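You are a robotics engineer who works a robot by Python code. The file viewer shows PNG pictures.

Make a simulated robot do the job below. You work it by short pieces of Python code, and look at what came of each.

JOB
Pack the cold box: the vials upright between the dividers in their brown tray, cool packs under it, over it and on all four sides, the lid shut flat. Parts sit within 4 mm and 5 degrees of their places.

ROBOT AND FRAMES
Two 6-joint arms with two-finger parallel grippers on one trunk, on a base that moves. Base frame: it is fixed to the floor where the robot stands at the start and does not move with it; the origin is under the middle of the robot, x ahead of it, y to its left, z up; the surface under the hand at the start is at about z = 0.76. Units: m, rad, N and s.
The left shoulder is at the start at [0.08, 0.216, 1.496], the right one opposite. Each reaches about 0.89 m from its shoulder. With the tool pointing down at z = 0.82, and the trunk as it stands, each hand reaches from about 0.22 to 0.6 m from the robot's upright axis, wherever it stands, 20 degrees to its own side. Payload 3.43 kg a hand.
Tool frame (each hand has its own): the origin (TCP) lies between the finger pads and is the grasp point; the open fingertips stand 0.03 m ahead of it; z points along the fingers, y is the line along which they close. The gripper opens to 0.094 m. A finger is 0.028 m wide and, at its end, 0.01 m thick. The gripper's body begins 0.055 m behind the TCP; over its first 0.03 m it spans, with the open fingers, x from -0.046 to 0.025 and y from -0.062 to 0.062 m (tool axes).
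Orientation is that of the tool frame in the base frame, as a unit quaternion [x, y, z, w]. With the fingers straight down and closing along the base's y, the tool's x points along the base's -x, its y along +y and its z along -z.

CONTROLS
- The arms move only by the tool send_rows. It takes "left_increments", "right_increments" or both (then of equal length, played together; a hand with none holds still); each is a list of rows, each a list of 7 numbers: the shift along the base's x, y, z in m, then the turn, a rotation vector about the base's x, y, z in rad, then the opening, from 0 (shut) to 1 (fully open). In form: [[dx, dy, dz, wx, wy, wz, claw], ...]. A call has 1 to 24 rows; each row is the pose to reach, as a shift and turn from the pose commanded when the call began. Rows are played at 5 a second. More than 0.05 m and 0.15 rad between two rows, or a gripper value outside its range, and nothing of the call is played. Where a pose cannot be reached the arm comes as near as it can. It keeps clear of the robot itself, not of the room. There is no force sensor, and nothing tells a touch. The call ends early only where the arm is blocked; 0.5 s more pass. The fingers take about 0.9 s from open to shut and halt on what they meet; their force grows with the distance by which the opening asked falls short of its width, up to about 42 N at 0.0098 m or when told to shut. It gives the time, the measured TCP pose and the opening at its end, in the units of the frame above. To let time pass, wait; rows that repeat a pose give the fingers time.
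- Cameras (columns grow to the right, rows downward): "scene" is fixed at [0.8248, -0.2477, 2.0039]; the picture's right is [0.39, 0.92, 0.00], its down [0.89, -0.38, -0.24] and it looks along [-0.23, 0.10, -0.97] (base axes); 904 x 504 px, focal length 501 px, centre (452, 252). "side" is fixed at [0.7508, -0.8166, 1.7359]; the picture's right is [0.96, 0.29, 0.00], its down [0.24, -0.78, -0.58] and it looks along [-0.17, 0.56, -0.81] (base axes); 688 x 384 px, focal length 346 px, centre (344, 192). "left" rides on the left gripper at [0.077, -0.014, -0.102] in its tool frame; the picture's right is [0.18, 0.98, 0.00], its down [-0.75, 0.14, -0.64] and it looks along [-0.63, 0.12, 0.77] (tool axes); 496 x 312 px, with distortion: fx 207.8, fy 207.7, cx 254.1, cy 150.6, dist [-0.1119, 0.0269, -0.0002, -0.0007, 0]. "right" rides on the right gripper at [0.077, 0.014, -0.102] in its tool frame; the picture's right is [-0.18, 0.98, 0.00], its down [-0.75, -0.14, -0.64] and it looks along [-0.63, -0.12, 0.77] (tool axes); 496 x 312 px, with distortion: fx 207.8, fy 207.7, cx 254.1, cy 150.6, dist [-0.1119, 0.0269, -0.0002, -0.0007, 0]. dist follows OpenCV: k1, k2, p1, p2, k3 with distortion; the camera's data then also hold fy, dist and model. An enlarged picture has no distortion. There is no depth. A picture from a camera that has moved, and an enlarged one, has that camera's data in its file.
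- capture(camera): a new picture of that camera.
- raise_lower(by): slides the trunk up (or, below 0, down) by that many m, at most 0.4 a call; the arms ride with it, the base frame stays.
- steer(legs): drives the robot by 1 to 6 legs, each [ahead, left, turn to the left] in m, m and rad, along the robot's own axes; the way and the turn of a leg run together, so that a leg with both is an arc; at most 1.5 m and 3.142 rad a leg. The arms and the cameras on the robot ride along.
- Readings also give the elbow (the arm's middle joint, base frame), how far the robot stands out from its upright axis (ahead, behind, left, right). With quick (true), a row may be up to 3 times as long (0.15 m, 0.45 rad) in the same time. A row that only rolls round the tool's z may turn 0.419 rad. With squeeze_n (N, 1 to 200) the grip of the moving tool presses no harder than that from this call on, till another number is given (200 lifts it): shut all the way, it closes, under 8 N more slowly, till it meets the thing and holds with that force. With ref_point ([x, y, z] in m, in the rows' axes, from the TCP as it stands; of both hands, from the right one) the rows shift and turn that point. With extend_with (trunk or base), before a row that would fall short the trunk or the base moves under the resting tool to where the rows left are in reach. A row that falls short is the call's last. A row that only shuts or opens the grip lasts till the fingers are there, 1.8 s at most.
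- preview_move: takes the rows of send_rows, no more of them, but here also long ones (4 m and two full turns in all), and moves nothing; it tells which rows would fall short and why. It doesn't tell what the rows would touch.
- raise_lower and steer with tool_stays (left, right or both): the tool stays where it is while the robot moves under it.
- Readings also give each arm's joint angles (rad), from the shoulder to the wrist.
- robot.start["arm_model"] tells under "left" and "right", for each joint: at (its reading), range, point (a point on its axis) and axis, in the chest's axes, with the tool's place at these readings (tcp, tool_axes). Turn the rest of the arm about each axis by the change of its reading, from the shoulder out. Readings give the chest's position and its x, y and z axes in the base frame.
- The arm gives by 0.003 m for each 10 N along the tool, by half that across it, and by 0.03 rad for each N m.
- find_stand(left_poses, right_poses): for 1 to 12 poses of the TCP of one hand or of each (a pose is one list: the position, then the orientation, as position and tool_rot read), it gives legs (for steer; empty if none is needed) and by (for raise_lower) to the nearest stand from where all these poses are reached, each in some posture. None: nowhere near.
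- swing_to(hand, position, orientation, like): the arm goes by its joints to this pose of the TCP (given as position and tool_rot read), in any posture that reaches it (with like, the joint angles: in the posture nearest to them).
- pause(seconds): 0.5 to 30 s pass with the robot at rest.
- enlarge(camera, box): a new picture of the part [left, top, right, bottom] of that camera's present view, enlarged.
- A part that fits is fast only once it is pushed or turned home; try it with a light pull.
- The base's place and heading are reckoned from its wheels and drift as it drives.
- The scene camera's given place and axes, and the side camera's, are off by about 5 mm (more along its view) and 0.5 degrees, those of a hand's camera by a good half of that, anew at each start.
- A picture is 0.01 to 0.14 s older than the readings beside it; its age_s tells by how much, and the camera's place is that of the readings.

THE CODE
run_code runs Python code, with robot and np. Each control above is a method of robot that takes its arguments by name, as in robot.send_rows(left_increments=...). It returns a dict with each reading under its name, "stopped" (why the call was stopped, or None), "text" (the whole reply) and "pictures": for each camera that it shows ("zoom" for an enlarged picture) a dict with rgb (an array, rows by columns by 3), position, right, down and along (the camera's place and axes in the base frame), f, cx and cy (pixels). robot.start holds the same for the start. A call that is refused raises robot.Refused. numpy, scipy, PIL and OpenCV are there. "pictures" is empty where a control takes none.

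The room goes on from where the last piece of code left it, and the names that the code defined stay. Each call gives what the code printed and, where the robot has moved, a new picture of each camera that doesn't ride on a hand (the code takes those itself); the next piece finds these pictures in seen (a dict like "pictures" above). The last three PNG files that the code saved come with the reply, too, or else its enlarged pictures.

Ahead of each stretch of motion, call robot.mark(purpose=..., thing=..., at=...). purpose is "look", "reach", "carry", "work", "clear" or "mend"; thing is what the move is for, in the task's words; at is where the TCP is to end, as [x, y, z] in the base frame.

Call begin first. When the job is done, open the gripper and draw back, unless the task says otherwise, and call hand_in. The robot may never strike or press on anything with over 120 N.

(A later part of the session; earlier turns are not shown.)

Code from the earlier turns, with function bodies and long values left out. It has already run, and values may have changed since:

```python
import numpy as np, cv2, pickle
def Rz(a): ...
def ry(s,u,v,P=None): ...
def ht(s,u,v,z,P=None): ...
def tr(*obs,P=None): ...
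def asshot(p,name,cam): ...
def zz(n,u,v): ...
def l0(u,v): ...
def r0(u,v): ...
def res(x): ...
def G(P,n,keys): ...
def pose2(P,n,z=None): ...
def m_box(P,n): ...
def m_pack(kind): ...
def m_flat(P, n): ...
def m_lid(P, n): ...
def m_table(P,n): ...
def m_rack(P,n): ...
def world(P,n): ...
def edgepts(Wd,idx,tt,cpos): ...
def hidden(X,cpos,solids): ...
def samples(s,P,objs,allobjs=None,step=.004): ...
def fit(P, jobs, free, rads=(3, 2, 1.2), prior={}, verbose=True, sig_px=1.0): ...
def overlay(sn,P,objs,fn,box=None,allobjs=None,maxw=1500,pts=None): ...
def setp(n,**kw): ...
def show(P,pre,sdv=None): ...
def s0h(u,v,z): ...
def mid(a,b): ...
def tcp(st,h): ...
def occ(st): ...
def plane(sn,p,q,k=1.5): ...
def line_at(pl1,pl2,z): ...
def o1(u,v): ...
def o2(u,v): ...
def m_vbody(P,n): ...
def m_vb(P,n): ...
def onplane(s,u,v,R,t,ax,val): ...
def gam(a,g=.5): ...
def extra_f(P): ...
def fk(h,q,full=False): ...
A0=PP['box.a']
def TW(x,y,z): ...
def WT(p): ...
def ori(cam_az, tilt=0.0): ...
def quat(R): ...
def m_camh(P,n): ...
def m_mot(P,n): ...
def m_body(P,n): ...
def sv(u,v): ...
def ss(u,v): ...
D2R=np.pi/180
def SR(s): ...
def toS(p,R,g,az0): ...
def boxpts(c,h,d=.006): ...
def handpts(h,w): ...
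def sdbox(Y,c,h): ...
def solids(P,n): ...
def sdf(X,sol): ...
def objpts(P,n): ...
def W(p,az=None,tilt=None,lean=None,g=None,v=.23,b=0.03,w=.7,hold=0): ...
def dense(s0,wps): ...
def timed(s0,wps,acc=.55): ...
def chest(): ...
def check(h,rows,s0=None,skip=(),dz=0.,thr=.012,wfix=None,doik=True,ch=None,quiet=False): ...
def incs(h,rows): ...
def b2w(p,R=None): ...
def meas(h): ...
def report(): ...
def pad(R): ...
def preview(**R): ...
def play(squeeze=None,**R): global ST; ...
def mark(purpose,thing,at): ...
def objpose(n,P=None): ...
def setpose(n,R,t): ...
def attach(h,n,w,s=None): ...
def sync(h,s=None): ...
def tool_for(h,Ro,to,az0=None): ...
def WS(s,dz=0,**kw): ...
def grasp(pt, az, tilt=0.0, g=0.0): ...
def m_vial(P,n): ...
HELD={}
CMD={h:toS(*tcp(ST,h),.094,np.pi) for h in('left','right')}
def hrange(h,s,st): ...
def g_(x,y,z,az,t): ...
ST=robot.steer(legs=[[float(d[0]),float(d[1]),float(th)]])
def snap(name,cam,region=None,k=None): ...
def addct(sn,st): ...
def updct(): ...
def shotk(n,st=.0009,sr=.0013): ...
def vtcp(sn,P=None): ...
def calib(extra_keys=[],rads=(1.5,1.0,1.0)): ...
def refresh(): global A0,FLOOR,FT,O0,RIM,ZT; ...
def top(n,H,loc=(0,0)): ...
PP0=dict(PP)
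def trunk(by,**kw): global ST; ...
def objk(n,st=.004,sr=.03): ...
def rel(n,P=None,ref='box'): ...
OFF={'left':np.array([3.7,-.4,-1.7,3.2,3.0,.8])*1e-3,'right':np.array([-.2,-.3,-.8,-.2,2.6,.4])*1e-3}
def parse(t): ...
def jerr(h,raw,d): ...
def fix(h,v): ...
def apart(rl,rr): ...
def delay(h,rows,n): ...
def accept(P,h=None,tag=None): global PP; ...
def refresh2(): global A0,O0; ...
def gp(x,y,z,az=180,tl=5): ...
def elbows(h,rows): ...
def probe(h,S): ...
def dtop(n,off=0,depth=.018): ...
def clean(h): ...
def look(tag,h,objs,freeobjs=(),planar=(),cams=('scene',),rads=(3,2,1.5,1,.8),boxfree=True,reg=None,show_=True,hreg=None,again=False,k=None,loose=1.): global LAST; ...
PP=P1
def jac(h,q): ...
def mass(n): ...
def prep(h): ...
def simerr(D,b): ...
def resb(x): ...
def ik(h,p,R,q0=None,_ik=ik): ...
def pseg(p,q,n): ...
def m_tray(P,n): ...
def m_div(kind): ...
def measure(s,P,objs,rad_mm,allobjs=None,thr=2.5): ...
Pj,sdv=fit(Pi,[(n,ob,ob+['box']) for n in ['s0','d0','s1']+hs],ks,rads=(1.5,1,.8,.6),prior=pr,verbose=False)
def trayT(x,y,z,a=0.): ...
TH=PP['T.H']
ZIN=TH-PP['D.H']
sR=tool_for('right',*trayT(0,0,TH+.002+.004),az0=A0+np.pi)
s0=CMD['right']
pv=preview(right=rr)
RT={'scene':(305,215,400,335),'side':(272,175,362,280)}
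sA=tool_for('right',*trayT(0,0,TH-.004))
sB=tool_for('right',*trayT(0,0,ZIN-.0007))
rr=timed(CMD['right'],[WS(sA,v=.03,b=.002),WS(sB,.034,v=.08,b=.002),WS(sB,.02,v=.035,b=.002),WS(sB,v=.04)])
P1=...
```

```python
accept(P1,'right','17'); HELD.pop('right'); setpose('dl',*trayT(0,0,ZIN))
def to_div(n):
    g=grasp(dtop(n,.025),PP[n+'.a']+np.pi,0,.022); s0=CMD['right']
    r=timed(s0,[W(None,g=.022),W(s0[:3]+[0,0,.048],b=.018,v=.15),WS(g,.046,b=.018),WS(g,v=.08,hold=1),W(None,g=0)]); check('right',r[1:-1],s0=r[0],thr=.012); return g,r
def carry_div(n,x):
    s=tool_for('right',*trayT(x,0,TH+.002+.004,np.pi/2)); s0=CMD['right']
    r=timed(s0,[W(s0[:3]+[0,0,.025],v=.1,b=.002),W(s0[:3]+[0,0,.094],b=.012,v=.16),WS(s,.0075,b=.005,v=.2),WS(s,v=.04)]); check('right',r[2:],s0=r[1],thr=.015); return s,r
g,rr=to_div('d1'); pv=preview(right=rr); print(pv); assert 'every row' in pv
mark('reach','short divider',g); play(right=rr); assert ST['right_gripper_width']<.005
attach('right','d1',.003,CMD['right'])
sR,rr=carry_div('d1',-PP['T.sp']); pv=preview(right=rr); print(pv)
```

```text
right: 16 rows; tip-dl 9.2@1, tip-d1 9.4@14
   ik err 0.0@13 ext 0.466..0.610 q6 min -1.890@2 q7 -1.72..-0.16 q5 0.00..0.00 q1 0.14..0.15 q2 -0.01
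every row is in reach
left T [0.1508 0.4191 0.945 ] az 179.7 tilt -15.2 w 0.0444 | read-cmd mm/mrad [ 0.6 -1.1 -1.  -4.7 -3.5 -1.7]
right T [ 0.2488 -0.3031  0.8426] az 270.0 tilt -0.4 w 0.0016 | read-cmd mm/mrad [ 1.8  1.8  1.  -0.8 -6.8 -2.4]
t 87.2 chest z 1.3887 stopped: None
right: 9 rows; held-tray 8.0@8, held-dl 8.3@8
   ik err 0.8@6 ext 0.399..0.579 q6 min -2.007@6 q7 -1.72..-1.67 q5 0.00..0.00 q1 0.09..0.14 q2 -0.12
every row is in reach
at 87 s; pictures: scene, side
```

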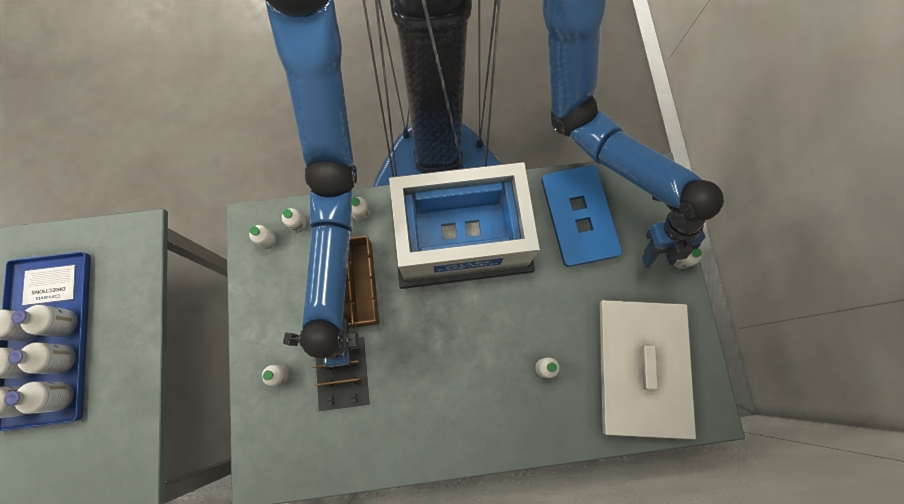

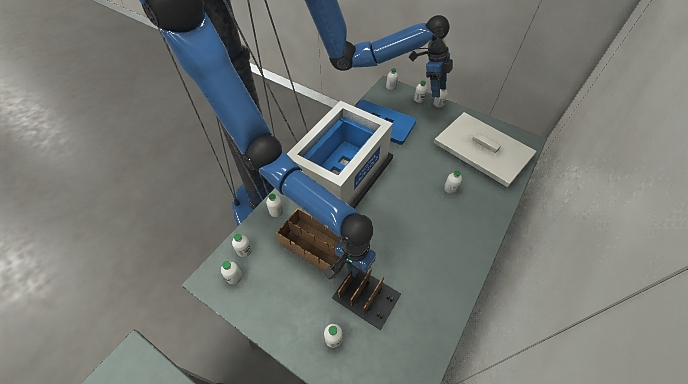

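```python
def carry_div(n,x):
    s=tool_for('right',*trayT(x,0,TH+.002+.004,np.pi/2)); s0=CMD['right']
    r=timed(s0,[W(s0[:3]+[0,0,.025],v=.1,b=.002),W(s0[:3]+[0,0,.094],b=.012,v=.16),WS(s,.005,b=.004,v=.18),WS(s,v=.04)]); check('right',r[2:],s0=r[1],thr=.015); return s,r
P1=look('18','right',['dl','d1','d2','d3','tray','rack'],['d1'],planar=['tray'],cams=(),rads=(4,3,2,1.5,1,.8),show_=False); rel('d1',P1,'rack'); rel('d1',PP0,'rack'); accept(P1,'right','18')
sR,rr=carry_div('d1',-PP['T.sp'])
mark('carry','short divider',sR); play(right=rr)
P1=look('19','right',['dl','d1','d2','d3','tray'],['d1'],planar=['tray'],cams=('scene','side'),reg=RT,rads=(4,3,2,1.5,1,.8)); rel('d1',P1,'tray'); rel('tray',P1)
```

```text
r18/dl:61:0.06 r18/d1:30:0.03 r18/d2:55:0.02 r18/d3:66:0.05 r18/tray:195:0.05 r18/rack:51:0.13
vision-cmd [ 0.4  0.6  0.2 -1.3 -5.  -2.9] shot [-0.5  0.  -0.5  0.4 -0.8  1.9]
in-hand change (sigmas) [-0.1 -0.2 -0.  -0.   0.1 -0.2]
d1 in rack mm [-59.9   1.1   5.1] yaw,pitch,roll deg [89.97 -0.22  0.17]
Traceback (most recent call last):
  File "code66", line 5, in <module>
    P1=look('18','right',['dl','d1','d2','d3','tray','rack'],['d1'],planar=['tray'],cams=(),rads=(4,3,2,1.5,1,.8),show_=False); rel('d1',P1,'rack'); rel('d1',PP0,'rack'); accept(P1,'right','18')
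                                                                                                                                                     ~~~^^^^^^^^^^^^^^^^^
  File "code34", line 11, in rel
    P=PP if P is None else P; R,t=objpose(n,P); Rb,tb=objpose(ref,P); e=Rot.from_matrix(Rb.T@R).as_euler('ZYX')/D2R
                                  ~~~~~~~^^^^^
  File "code61", line 23, in f
    hx=P[kind+'.hx']; hy,H,sw=G(P,'D','hy H sw'); R,t=pose2(P,n); E=[]
                              ~^^^^^^^^^^^^^^^^^
KeyError: 'D.sw'
at 87 s; pictures: 527_zoom.png, 528_zoom.png, 529_zoom.png
```

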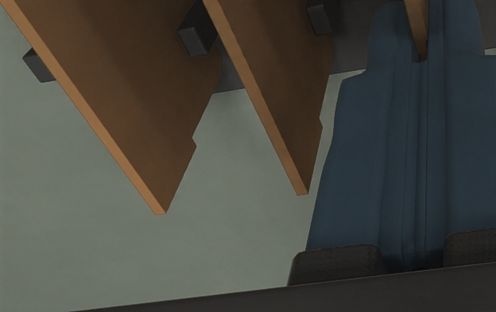

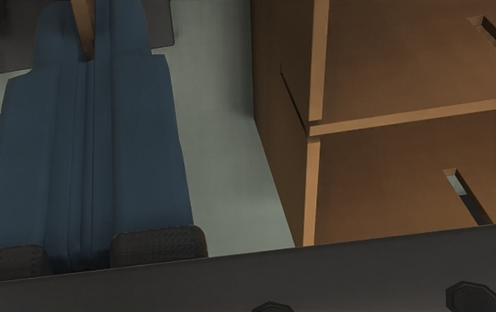

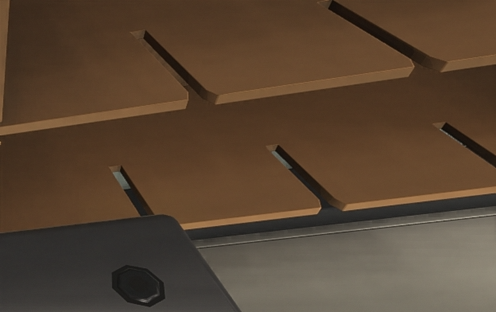

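```python
P1['d1.x']=Pj['d1.x']; P1['d1.y']=Pj['d1.y']; accept(P1,'right','18')
sR,rr=carry_div('d1',-PP['T.sp'])
mark('carry','short divider',sR); play(right=rr)
P1=look('19','right',['dl','d1','d2','d3','tray'],['d1'],planar=['tray'],cams=('scene','side'),reg=RT,rads=(4,3,2,1.5,1,.8)); rel('d1',P1,'tray'); rel('tray',P1)
```

```text
right: 9 rows; held-dl 8.2@8, held-tray 8.0@8
   ik err 0.0@6 ext 0.402..0.578 q6 min -2.006@6 q7 -1.72..-1.66 q5 0.00..0.00 q1 0.09..0.14 q2 -0.13
left T [0.1511 0.4189 0.9449] az 179.7 tilt -15.1 w 0.0444 | read-cmd mm/mrad [ 0.8 -1.3 -1.1 -4.6 -1.5 -1.4]
right T [ 0.047  -0.2552  0.9124] az 270.1 tilt 0.4 w 0.0016 | read-cmd mm/mrad [ 2.7  1.5 -0.5 -2.5  7.5  5.1]
t 89.9 chest z 1.3887 stopped: None
r19/dl:91:0.19 r19/d1:29:0.06 r19/d2:21:0.09 r19/d3:5:0.32 r19/tray:216:0.07 s19_/dl:62:0.35 s19_/tray:287:0.08 d19_/dl:79:0.31 d19_/d1:40:0.04 d19_/d2:23:0.06 d19_/d3:7:0.06 d19_/tray:373:0.04
vision-cmd [ 1.1  2.  -1.  -3.4  4.1  4.3] shot [ 0.5  0.  -0.8  0.5 -0.7  0.9]
in-hand change (sigmas) [-0.1 -0.1 -0.2 -0.   0.1 -0.1]
d1 in tray mm [-50.9   2.3  75.8] yaw,pitch,roll deg [89.72  0.35 -0.25]
tray in box mm [  96.6 -283.3    0. ] yaw,pitch,roll deg [0.34 0.   0.  ]
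at 90 s; pictures: scene, side, o1.png, o2.png, o3.png
```

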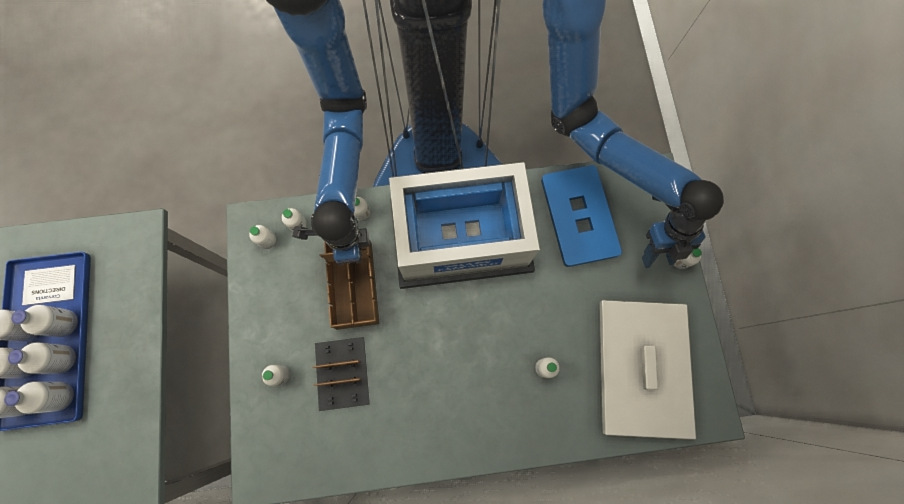

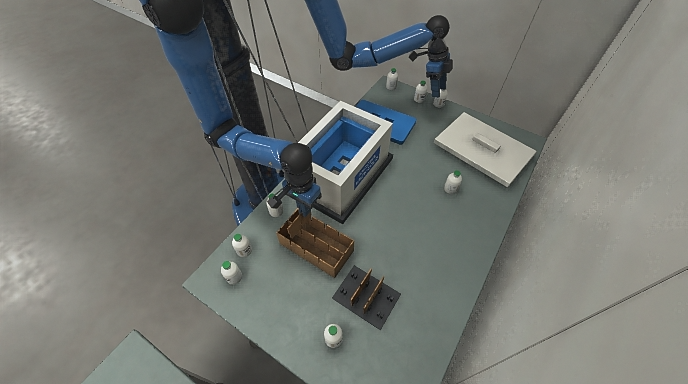

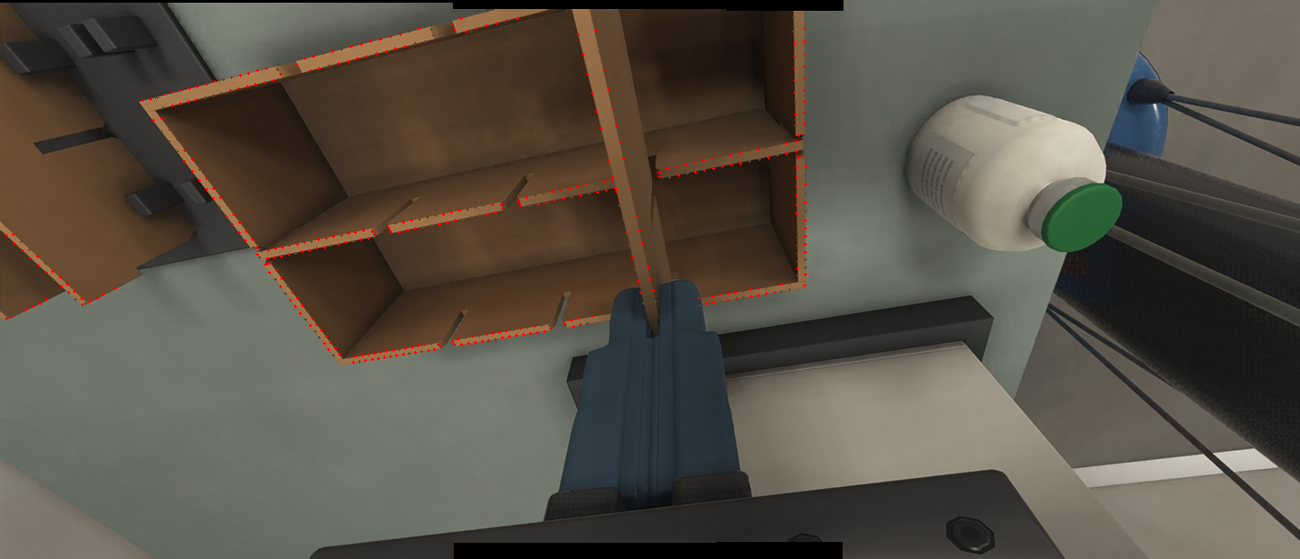

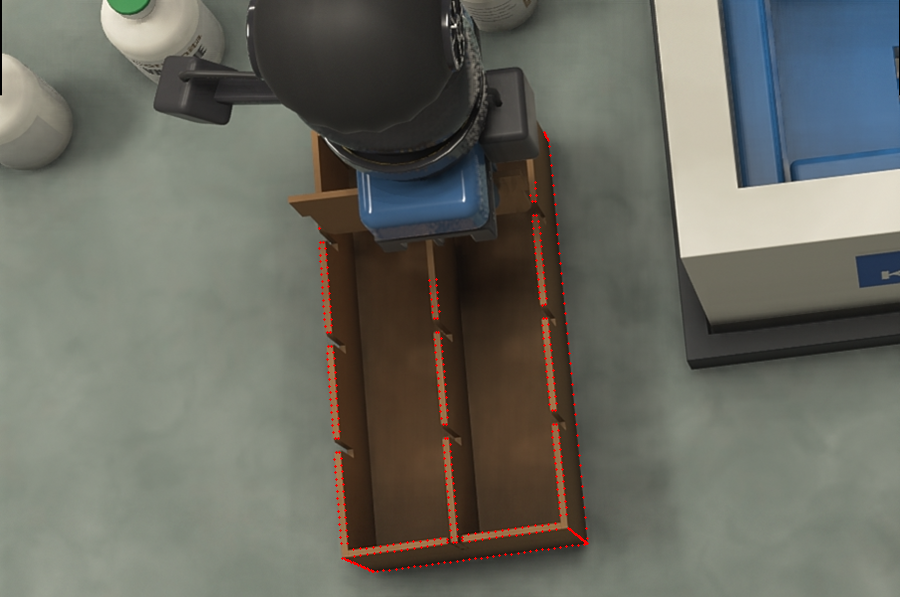

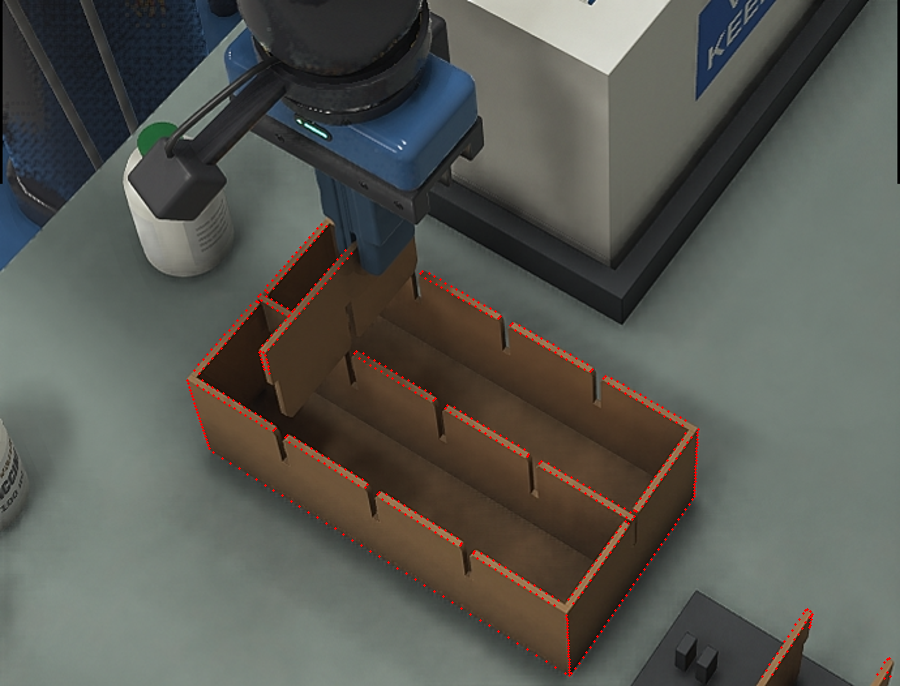

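```python
def insert_div(x,dy=0.):
    sA=tool_for('right',*trayT(x,dy,TH+.0035,np.pi/2)); sB=tool_for('right',*trayT(x,dy,ZIN-.0007,np.pi/2))
    r=timed(CMD['right'],[WS(sA,v=.012,b=.001),WS(sA,-.01,v=.03,b=.002),WS(sB,.04,v=.07,b=.002),WS(sB,.018,v=.035,b=.002),WS(sB,v=.04)]); return sB,r
accept(P1,'right','19')
sB,rr=insert_div(-PP['T.sp'],-.0006); print(len(rr))
mark('carry','short divider',sB); play(right=rr)
P1=look('20','right',['dl','d1','d2','d3','tray'],['d1'],planar=['tray','dl'],cams=('scene','side'),reg=RT,rads=(3,2,1.5,1,.8)); rel('d1',P1,'tray'); rel('dl',P1,'tray'); rel('tray',P1)
```

```text
11
left T [0.1505 0.4191 0.9452] az 179.8 tilt -15.2 w 0.0444 | read-cmd mm/mrad [ 0.3 -1.  -0.8 -4.4 -3.8  0.3]
right T [ 0.0448 -0.261   0.8414] az 270.6 tilt -0.1 w 0.0016 | read-cmd mm/mrad [-0.8 -2.4  0.9  4.5  1.  -6. ]
t 92.4 chest z 1.3885 stopped: None
r20/dl:100:0.04 r20/d1:29:0.06 r20/tray:188:0.03 s20_/dl:52:0.05 s20_/tray:255:0.04 d20_/dl:100:0.05 d20_/d1:40:0.03 d20_/d2:23:0.05 d20_/d3:7:0.07 d20_/tray:349:0.05
vision-cmd [-2.9 -2.2  1.   1.8  0.1 -4.7] shot [-0.3 -0.2  0.3  0.1 -0.2  0.6]
in-hand change (sigmas) [-0.1 -0.2  0.1 -0.   0.1 -0.1]
d1 in tray mm [-52.1  -0.3   5. ] yaw,pitch,roll deg [89.8   0.06  0.27]
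dl in tray mm [ 0.  -0.3  4.9] yaw,pitch,roll deg [0.03 0.   0.  ]
tray in box mm [  94.8 -286.1    0. ] yaw,pitch,roll deg [0.66 0.   0.  ]
at 92 s; pictures: scene, side, o1.png, o2.png, o3.png
```

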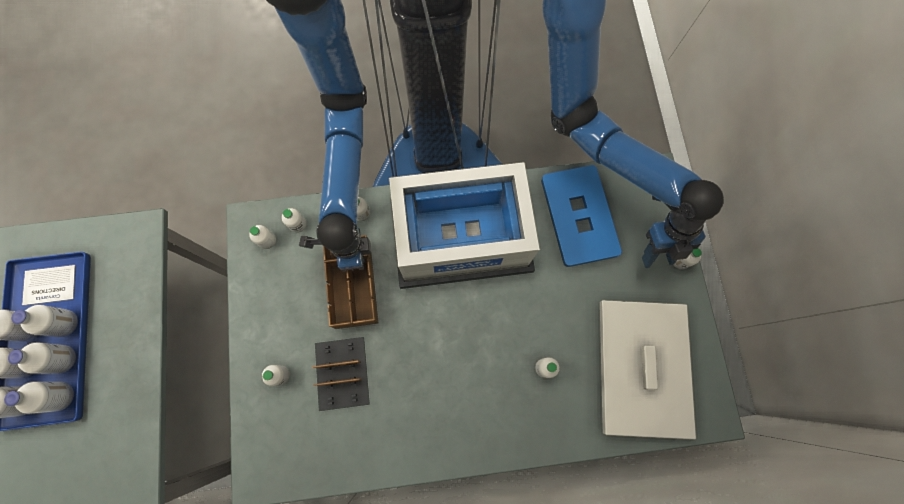

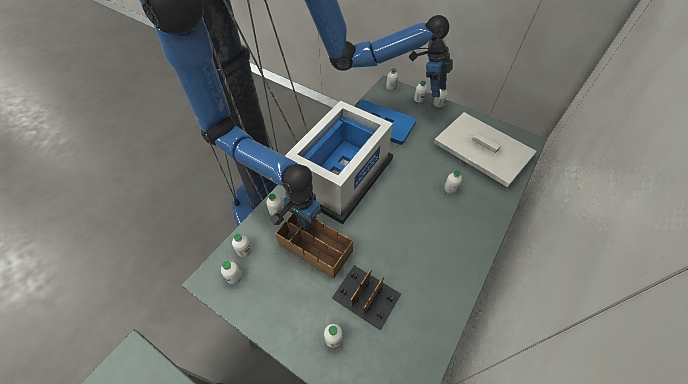

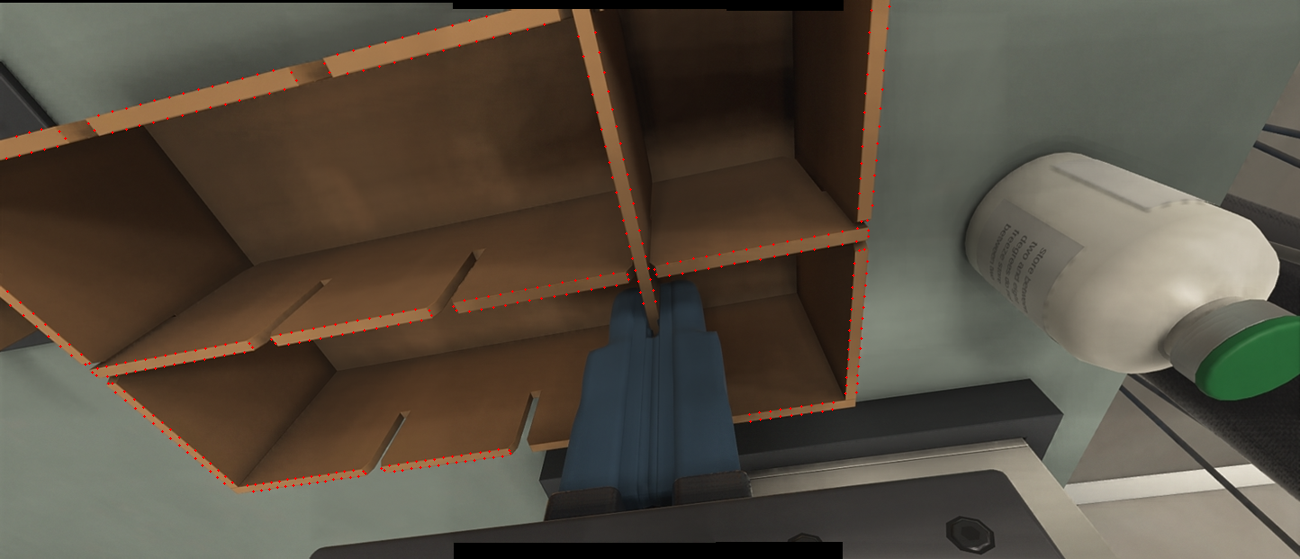

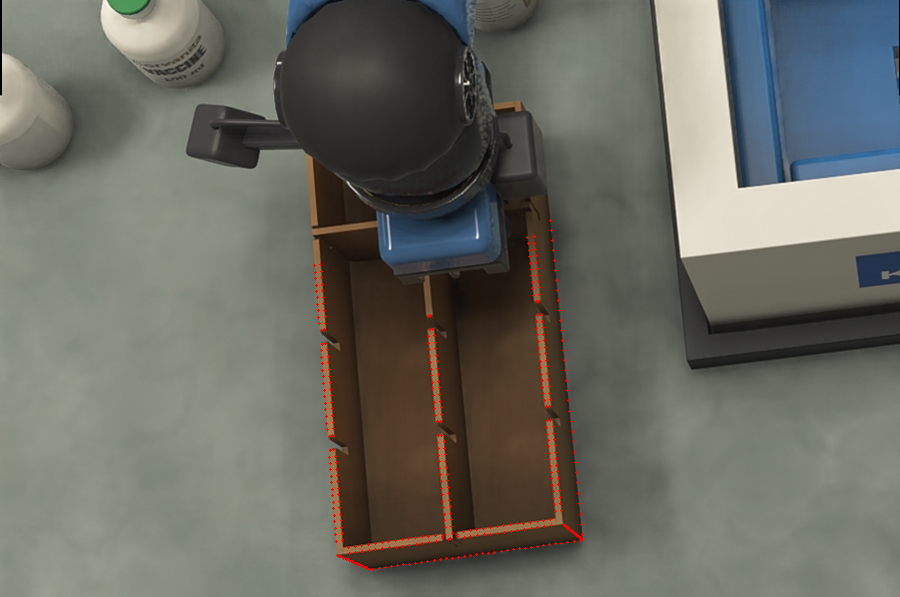

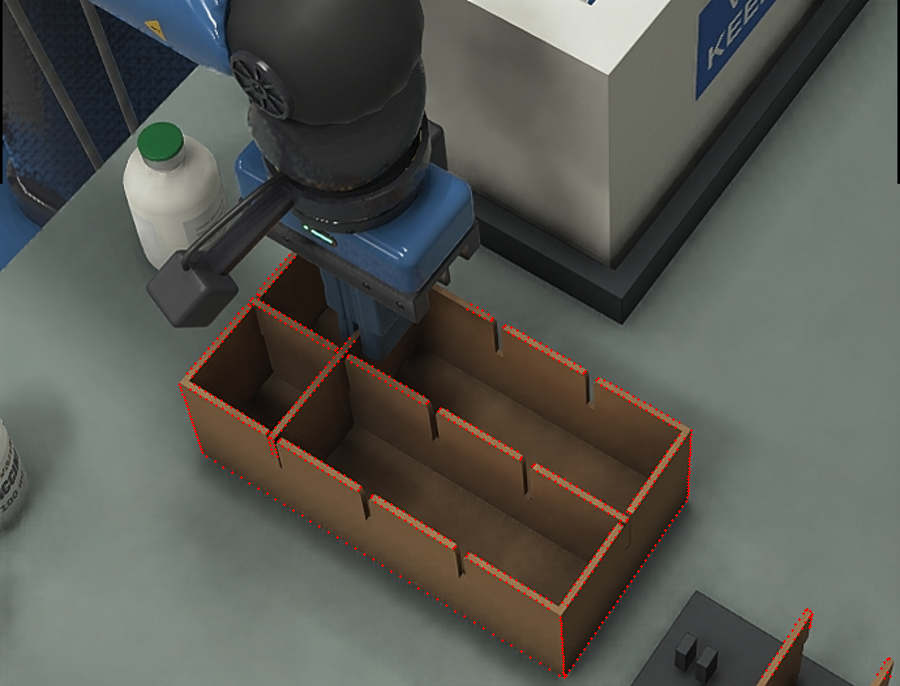

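```python
OFFM={'right':np.array([2.5,.7,-1.6,0,1.5,-1.])*1e-3,'left':OFF['left'].copy()}
def accept2(P,h,tag,k=.5,kr=.25,learn=.25):
    global PP
    PP=P; refresh2(); v=vtcp(h[0]+tag)
    if h in HELD: attach(h,HELD[h]['n'],HELD[h]['w'],v)
    raw=CMD[h][:6]-OFF[h]; now=v[:6]-raw; new=OFFM[h]+np.r_[[k]*3,[kr]*3]*(now-OFFM[h]); print('offset now',np.round(now*1000,1),'mean',np.round(OFFM[h]*1000,1))
    OFFM[h]+=learn*(now-OFFM[h]); OFF[h]=new; CMD[h][:6]=raw+new
accept2(P1,'right','20',k=0,kr=0); HELD.pop('right'); setpose('d1',*trayT(-PP['T.sp'],0,ZIN,np.pi/2)); setpose('dl',*trayT(0,0,ZIN))
g,rr=to_div('d2'); pv=preview(right=rr); print(pv); assert 'every row' in pv
mark('reach','short divider',g); play(right=rr); assert ST['right_gripper_width']<.005
attach('right','d2',.003,CMD['right'])
P1=look('21','right',['dl','d1','d2','d3','tray','rack'],['d2'],planar=['tray'],cams=(),rads=(4,3,2,1.5,1,.8),show_=False); rel('d2',P1,'rack')
P1['d2.x']=Pj['d2.x']; P1['d2.y']=Pj['d2.y']; accept2(P1,'right','21',k=0,kr=0)
sR,rr=carry_div('d2',0); pv=preview(right=rr); print(pv); assert 'every row' in pv
mark('carry','short divider',sR); play(right=rr)
P1=look('22','right',['dl','d1','d2','d3','tray'],['d2'],planar=['tray'],cams=('scene','side'),reg=RT,rads=(4,3,2,1.5,1,.8)); rel('d2',P1,'tray'); rel('tray',P1)
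```

```text
offset now [ 1.5  0.8 -1.5 -0.1  1.7 -2.9] mean [ 2.5  0.7 -1.6  0.   1.5 -1. ]
right: 11 rows; tip-tray 10.3@0, tip-dl 9.6@0, tip-d1 8.4@1, tip-d2 9.4@9
   ik err 0.0@6 ext 0.427..0.642 q6 min -1.908@2 q7 -1.70..-1.67 q5 0.00..0.00 q1 0.09..0.13 q2 -0.16
every row is in reach
left T [0.1507 0.419  0.945 ] az 179.7 tilt -15.2 w 0.0444 | read-cmd mm/mrad [ 0.5 -1.1 -1.  -4.7 -3.5 -1.7]
right T [ 0.2901 -0.3059  0.8397] az 270.1 tilt -0.2 w 0.0016 | read-cmd mm/mrad [ 2.2 -1.3 -1.9  1.  -4.  -2. ]
t 96.5 chest z 1.3884 stopped: None
r21/dl:36:0.09 r21/d2:28:0.02 r21/d3:52:0.03 r21/tray:159:0.03 r21/rack:62:0.26
vision-cmd [ 0.8 -1.4 -1.2 -0.9 -3.2 -0.5] shot [-0.1 -0.7  0.1  0.7 -1.   0.9]
in-hand change (sigmas) [-0.1 -0.5 -0.3 -0.   0.1 -0.2]
d2 in rack mm [-18.7  -0.8   4.3] yaw,pitch,roll deg [89.98 -0.13  0.04]
offset now [ 3.3 -0.7 -2.8 -0.9 -1.7 -1.5] mean [ 2.2  0.7 -1.6 -0.   1.5 -1.5]
right: 9 rows; held-dl 8.3@8, held-tray 8.0@8
   ik err 0.0@3 ext 0.441..0.612 q6 min -1.990@7 q7 -1.70..-1.66 q5 -0.00..0.00 q1 0.08..0.13 q2 0.01
every row is in reach
left T [0.1512 0.419  0.9449] az 179.7 tilt -15.1 w 0.0444 | read-cmd mm/mrad [ 0.9 -1.3 -1.1 -4.6 -1.5 -1.4]
right T [ 0.0988 -0.2625  0.9107] az 270.6 tilt -0.0 w 0.0016 | read-cmd mm/mrad [ 2.8 -1.6 -1.6  0.6  0.6  2.7]
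t 99.1 chest z 1.3881 stopped: None
r22/dl:90:0.18 r22/d1:46:0.26 r22/d2:28:0.07 r22/d3:26:0.03 r22/tray:196:0.09 s22_/dl:32:0.33 s22_/tray:262:0.09 d22_/dl:79:0.28 d22_/d1:55:0.31 d22_/d2:38:0.06 d22_/d3:7:0.06 d22_/tray:348:0.05
vision-cmd [ 1.   0.1 -1.4  0.5 -1.6  3. ] shot [ 0.4  0.5  0.3  0.1 -0.2  1.6]
in-hand change (sigmas) [ 0.   0.  -0.8  0.   0.2 -0.1]
d2 in tray mm [ 2.1  0.5 76.5] yaw,pitch,roll deg [89.93  0.07 -0.18]
tray in box mm [  94.8 -286.     0. ] yaw,pitch,roll deg [0.66 0.   0.  ]
at 99 s; pictures: scene, side, o1.png, o2.png, o3.png
```

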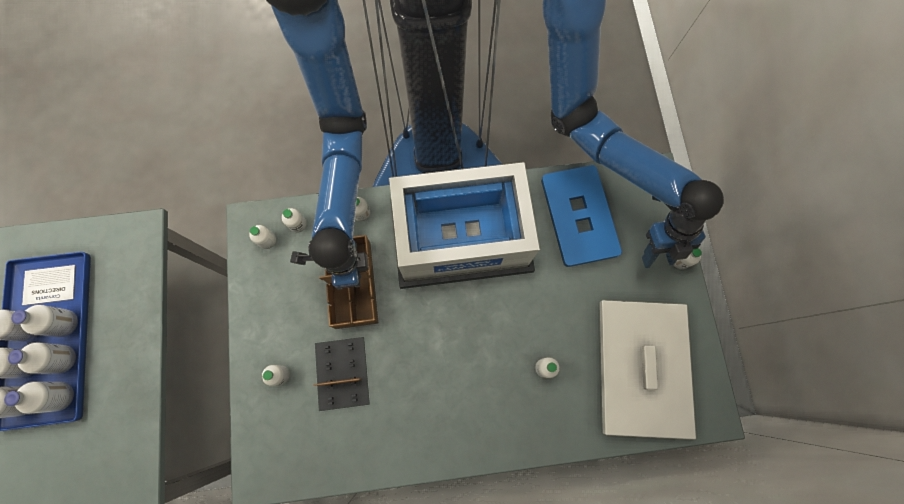

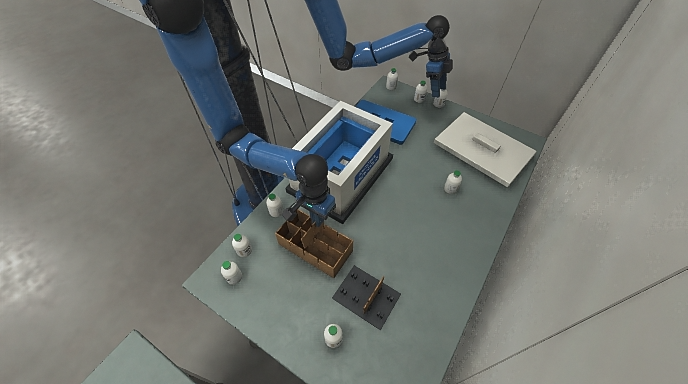

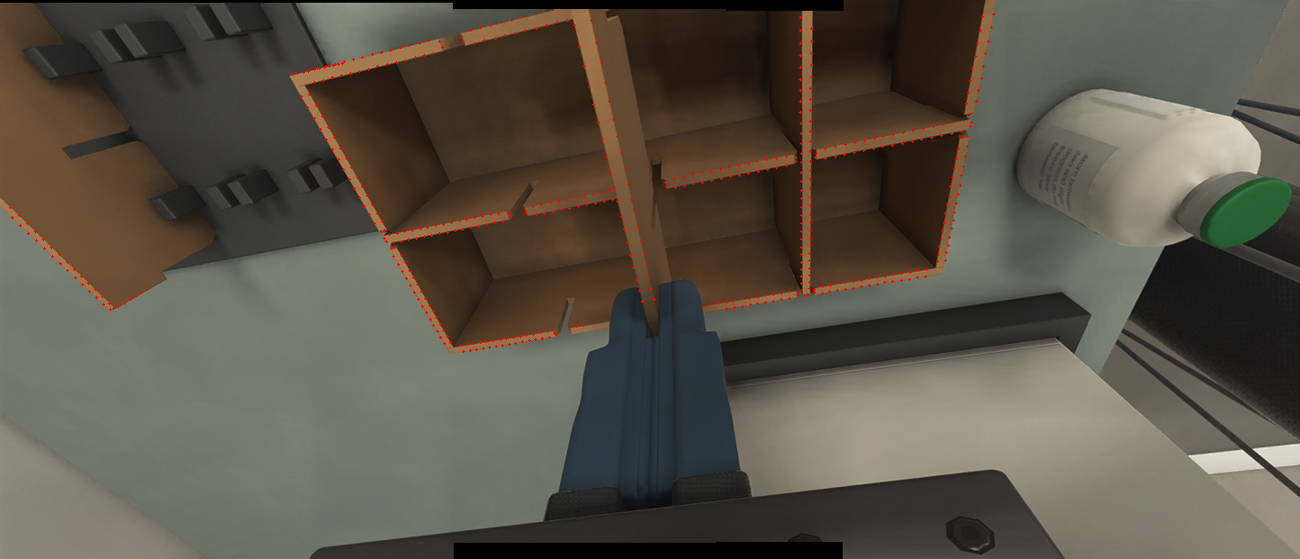

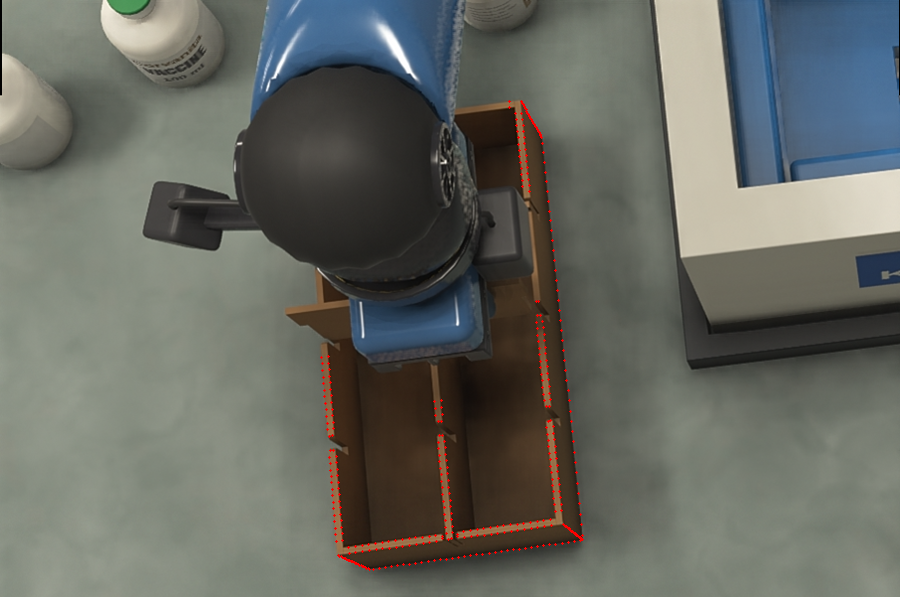

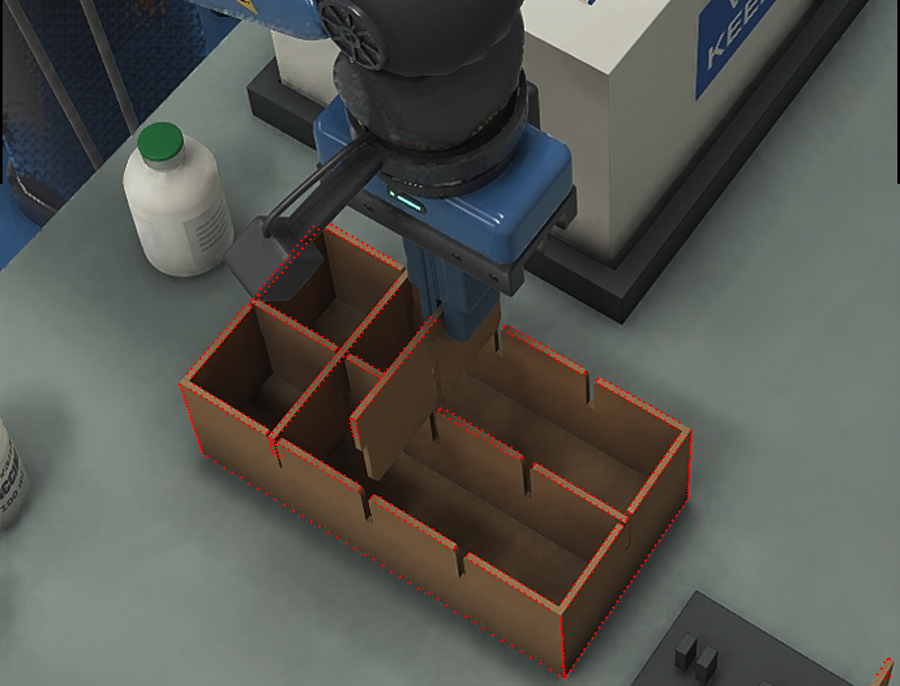

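```python
accept2(P1,'right','22',k=.8)
sB,rr=insert_div(0.); print(np.round((rr[[1,-1],:3]-CMD['right'][:3])@Rz(A0)*1000,1))
mark('carry','short divider',sB); play(right=rr)
P1=look('23','right',['dl','d1','d2','d3','tray'],['d2'],planar=['tray','dl','d1'],cams=('side',),reg=RT,rads=(3,2,1.5,1,.8)); rel('d2',P1,'tray'); rel('d1',P1,'tray'); rel('dl',P1,'tray'); rel('tray',P1)
```

```text
offset now [ 3.2  0.9 -2.9  0.5 -0.1  1.5] mean [ 2.5  0.4 -1.9 -0.2  0.7 -1.5]
[[ -1.8  -0.4  -6.5]
 [ -1.8  -0.4 -72.4]]
left T [0.1507 0.419  0.9451] az 179.8 tilt -15.2 w 0.0444 | read-cmd mm/mrad [ 0.5 -1.1 -0.9 -4.4 -3.8  0.3]
right T [ 0.0948 -0.2621  0.8405] az 270.6 tilt -0.0 w 0.0016 | read-cmd mm/mrad [ 0.2 -0.2  1.8 -1.   3.5  2.8]
t 101.3 chest z 1.3882 stopped: None
r23/dl:100:0.04 r23/d1:48:0.05 r23/d2:28:0.06 r23/tray:195:0.03 d23_/dl:83:0.07 d23_/d1:45:0.03 d23_/d2:30:0.03 d23_/d3:7:0.06 d23_/tray:329:0.06
vision-cmd [0.4 0.2 1.  0.  1.8 1.8] shot [ 0.1 -0.6 -0.4  0.2 -0.4  0.7]
in-hand change (sigmas) [-0.1 -0.  -0.  -0.   0.  -0.1]
d2 in tray mm [0.4 0.4 5.3] yaw,pitch,roll deg [89.97  0.13 -0.1 ]
d1 in tray mm [-51.9  -0.5   4.9] yaw,pitch,roll deg [89.87  0.    0.  ]
dl in tray mm [-0.1 -0.2  4.9] yaw,pitch,roll deg [0.01 0.   0.  ]
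tray in box mm [  94.9 -286.     0. ] yaw,pitch,roll deg [0.68 0.   0.  ]
at 101 s; pictures: scene, side, o1.png, o2.png
```

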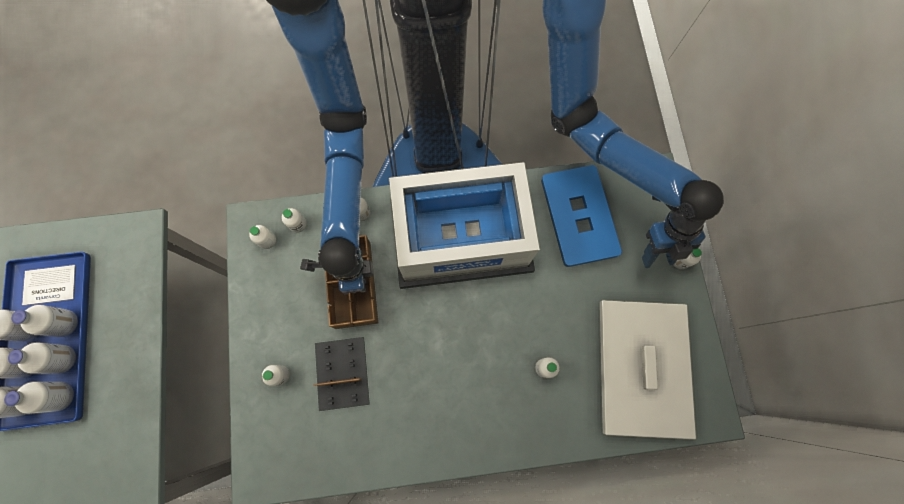

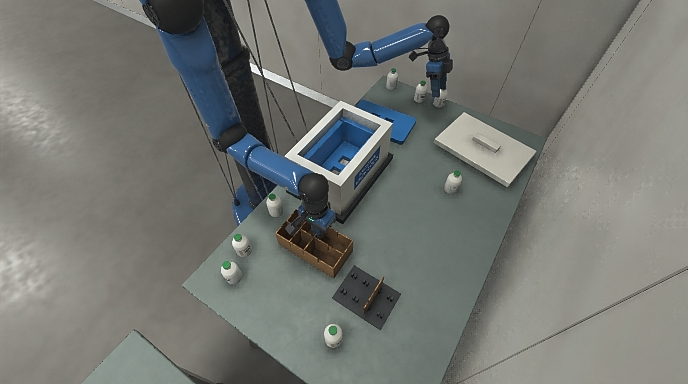

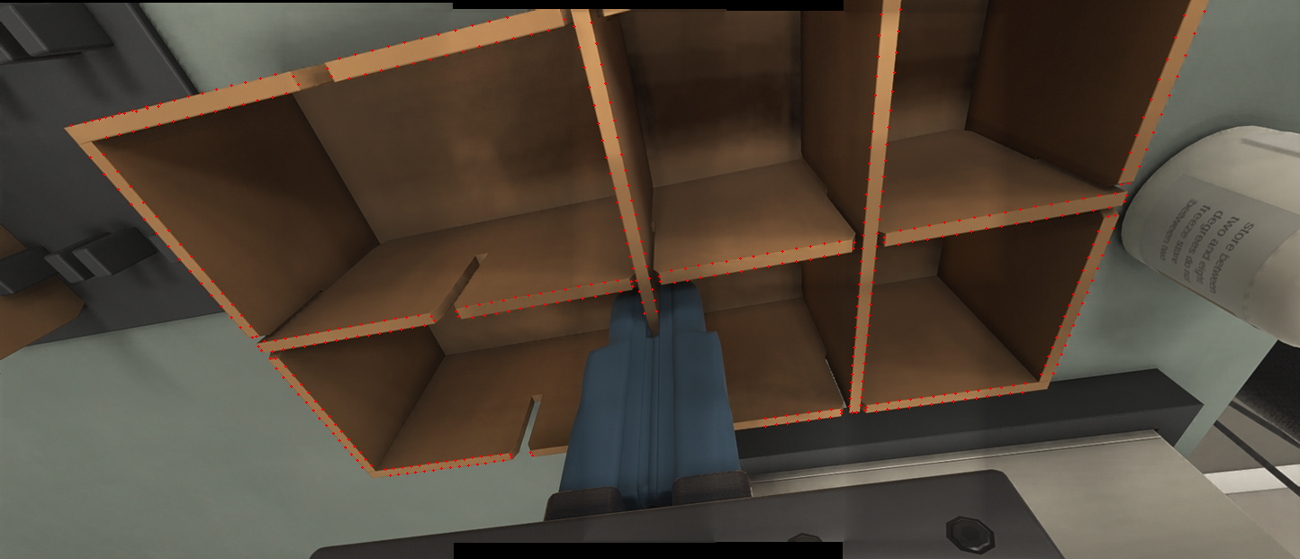

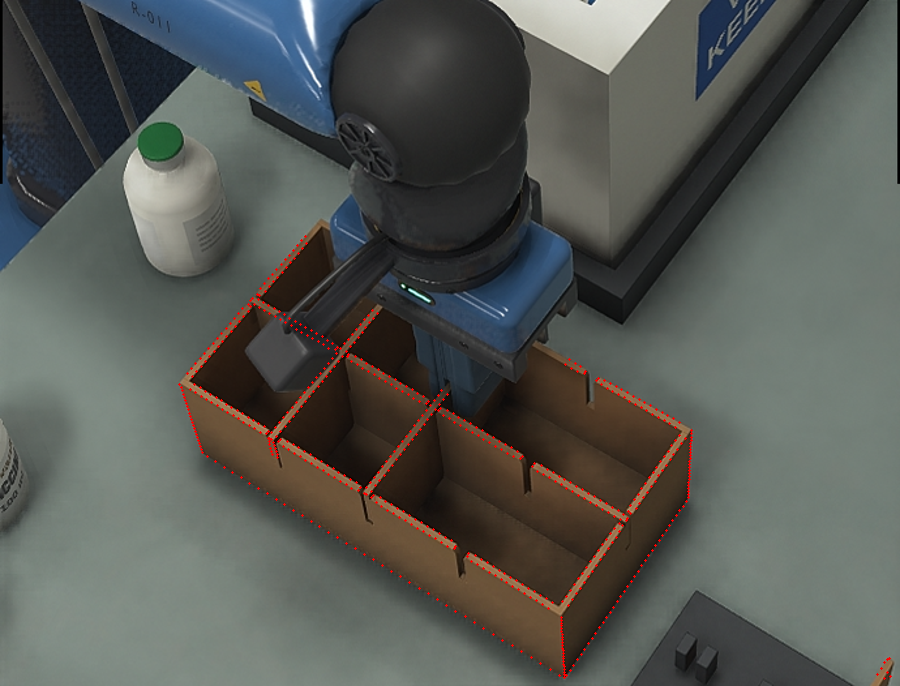

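```python
accept2(P1,'right','23',k=0,kr=0); HELD.pop('right'); setpose('d2',*trayT(0,0,ZIN,np.pi/2))
g,rr=to_div('d3'); pv=preview(right=rr); print(pv); assert 'every row' in pv
mark('reach','short divider',g); play(right=rr); assert ST['right_gripper_width']<.005
attach('right','d3',.003,CMD['right'])
P1=look('24','right',['dl','d1','d2','d3','tray','rack'],['d3'],planar=['tray'],cams=(),rads=(4,3,2,1.5,1,.8),show_=False); rel('d3',P1,'rack')
u=Rz(A0)[:2,1]; d_=(np.array([Pj['d3.x']-P1['d3.x'],Pj['d3.y']-P1['d3.y']])@u)*u; P1['d3.x']+=d_[0]; P1['d3.y']+=d_[1]; accept2(P1,'right','24',k=0,kr=0)
sR,rr=carry_div('d3',PP['T.sp']); pv=preview(right=rr); print(pv); assert 'every row' in pv
mark('carry','short divider',sR); play(right=rr)
P1=look('25','right',['dl','d1','d2','d3','tray'],['d3'],planar=['tray'],cams=('scene','side'),reg=RT,rads=(4,3,2,1.5,1,.8)); rel('d3',P1,'tray'); rel('tray',P1)
```

```text
offset now [ 3.4  1.  -1.8 -0.   2.4  1.1] mean [ 2.7  0.5 -2.2 -0.1  0.5 -0.7]
right: 11 rows; tip-dl 8.1@0, tip-d2 9.1@0, tip-d3 9.4@9
   ik err 0.0@5 ext 0.466..0.677 q6 min -1.883@2 q7 -1.70..-1.67 q5 0.00..0.00 q1 0.08..0.12 q2 -0.02
every row is in reach
left T [0.1508 0.4191 0.945 ] az 179.8 tilt -15.2 w 0.0444 | read-cmd mm/mrad [ 0.6 -1.1 -1.  -4.4 -3.8  0.3]
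right T [ 0.3297 -0.3046  0.8419] az 270.3 tilt -0.3 w 0.0016 | read-cmd mm/mrad [ 2.1  0.1  0.3  4.1 -4.4  0.8]
t 105.5 chest z 1.3881 stopped: None
r24/dl:26:0.06 r24/d3:30:0.04 r24/tray:142:0.03 r24/rack:60:0.13
vision-cmd [ 0.1  0.5 -0.2  2.2 -2.7  4.4] shot [-0.3 -1.1  0.5 -0.   0.2  0.3]
in-hand change (sigmas) [-0.1 -0.2 -0.1 -0.   0.1 -0.2]
d3 in rack mm [20.5  0.8  5. ] yaw,pitch,roll deg [90.13 -0.1  -0.25]
offset now [ 2.7  1.  -2.3  2.2 -2.1  3.7] mean [ 2.9  0.6 -2.1 -0.1  1.  -0.3]
right: 9 rows; held-tray 8.0@8, held-dl 8.3@8
   ik err 0.0@0 ext 0.482..0.651 q6 min -1.961@7 q7 -1.70..-1.65 q5 -0.00..0.00 q1 0.07..0.12 q2 0.15
every row is in reach
left T [0.151  0.419  0.9449] az 179.7 tilt -15.1 w 0.0444 | read-cmd mm/mrad [ 0.8 -1.2 -1.1 -4.6 -1.5 -1.4]
right T [ 0.1473 -0.2586  0.9135] az 270.7 tilt -0.2 w 0.0016 | read-cmd mm/mrad [ 2.   0.5  0.8  1.5 -1.9 -0.4]
t 108.2 chest z 1.3881 stopped: None
r25/dl:91:0.03 r25/d1:41:0.13 r25/d2:44:0.33 r25/d3:29:0.05 r25/tray:167:0.03 s25_/dl:8:0.06 s25_/d1:2:0.11 s25_/tray:213:0.04 d25_/dl:85:0.09 d25_/d1:37:0.11 d25_/d2:51:0.33 d25_/d3:40:0.04 d25_/tray:366:0.06
vision-cmd [ 0.3  0.9  0.7 -0.4 -0.6  0.3] shot [ 0.1  0.5 -0.  -0.4 -0.2 -0. ]
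in-hand change (sigmas) [-0.1 -0.  -0.2 -0.   0.1 -0.1]
d3 in tray mm [51.1  1.2 77.3] yaw,pitch,roll deg [90.    0.06 -0.02]
tray in box mm [  94.8 -286.1    0. ] yaw,pitch,roll deg [0.66 0.   0.  ]
at 108 s; pictures: scene, side, o1.png, o2.png, o3.png
```

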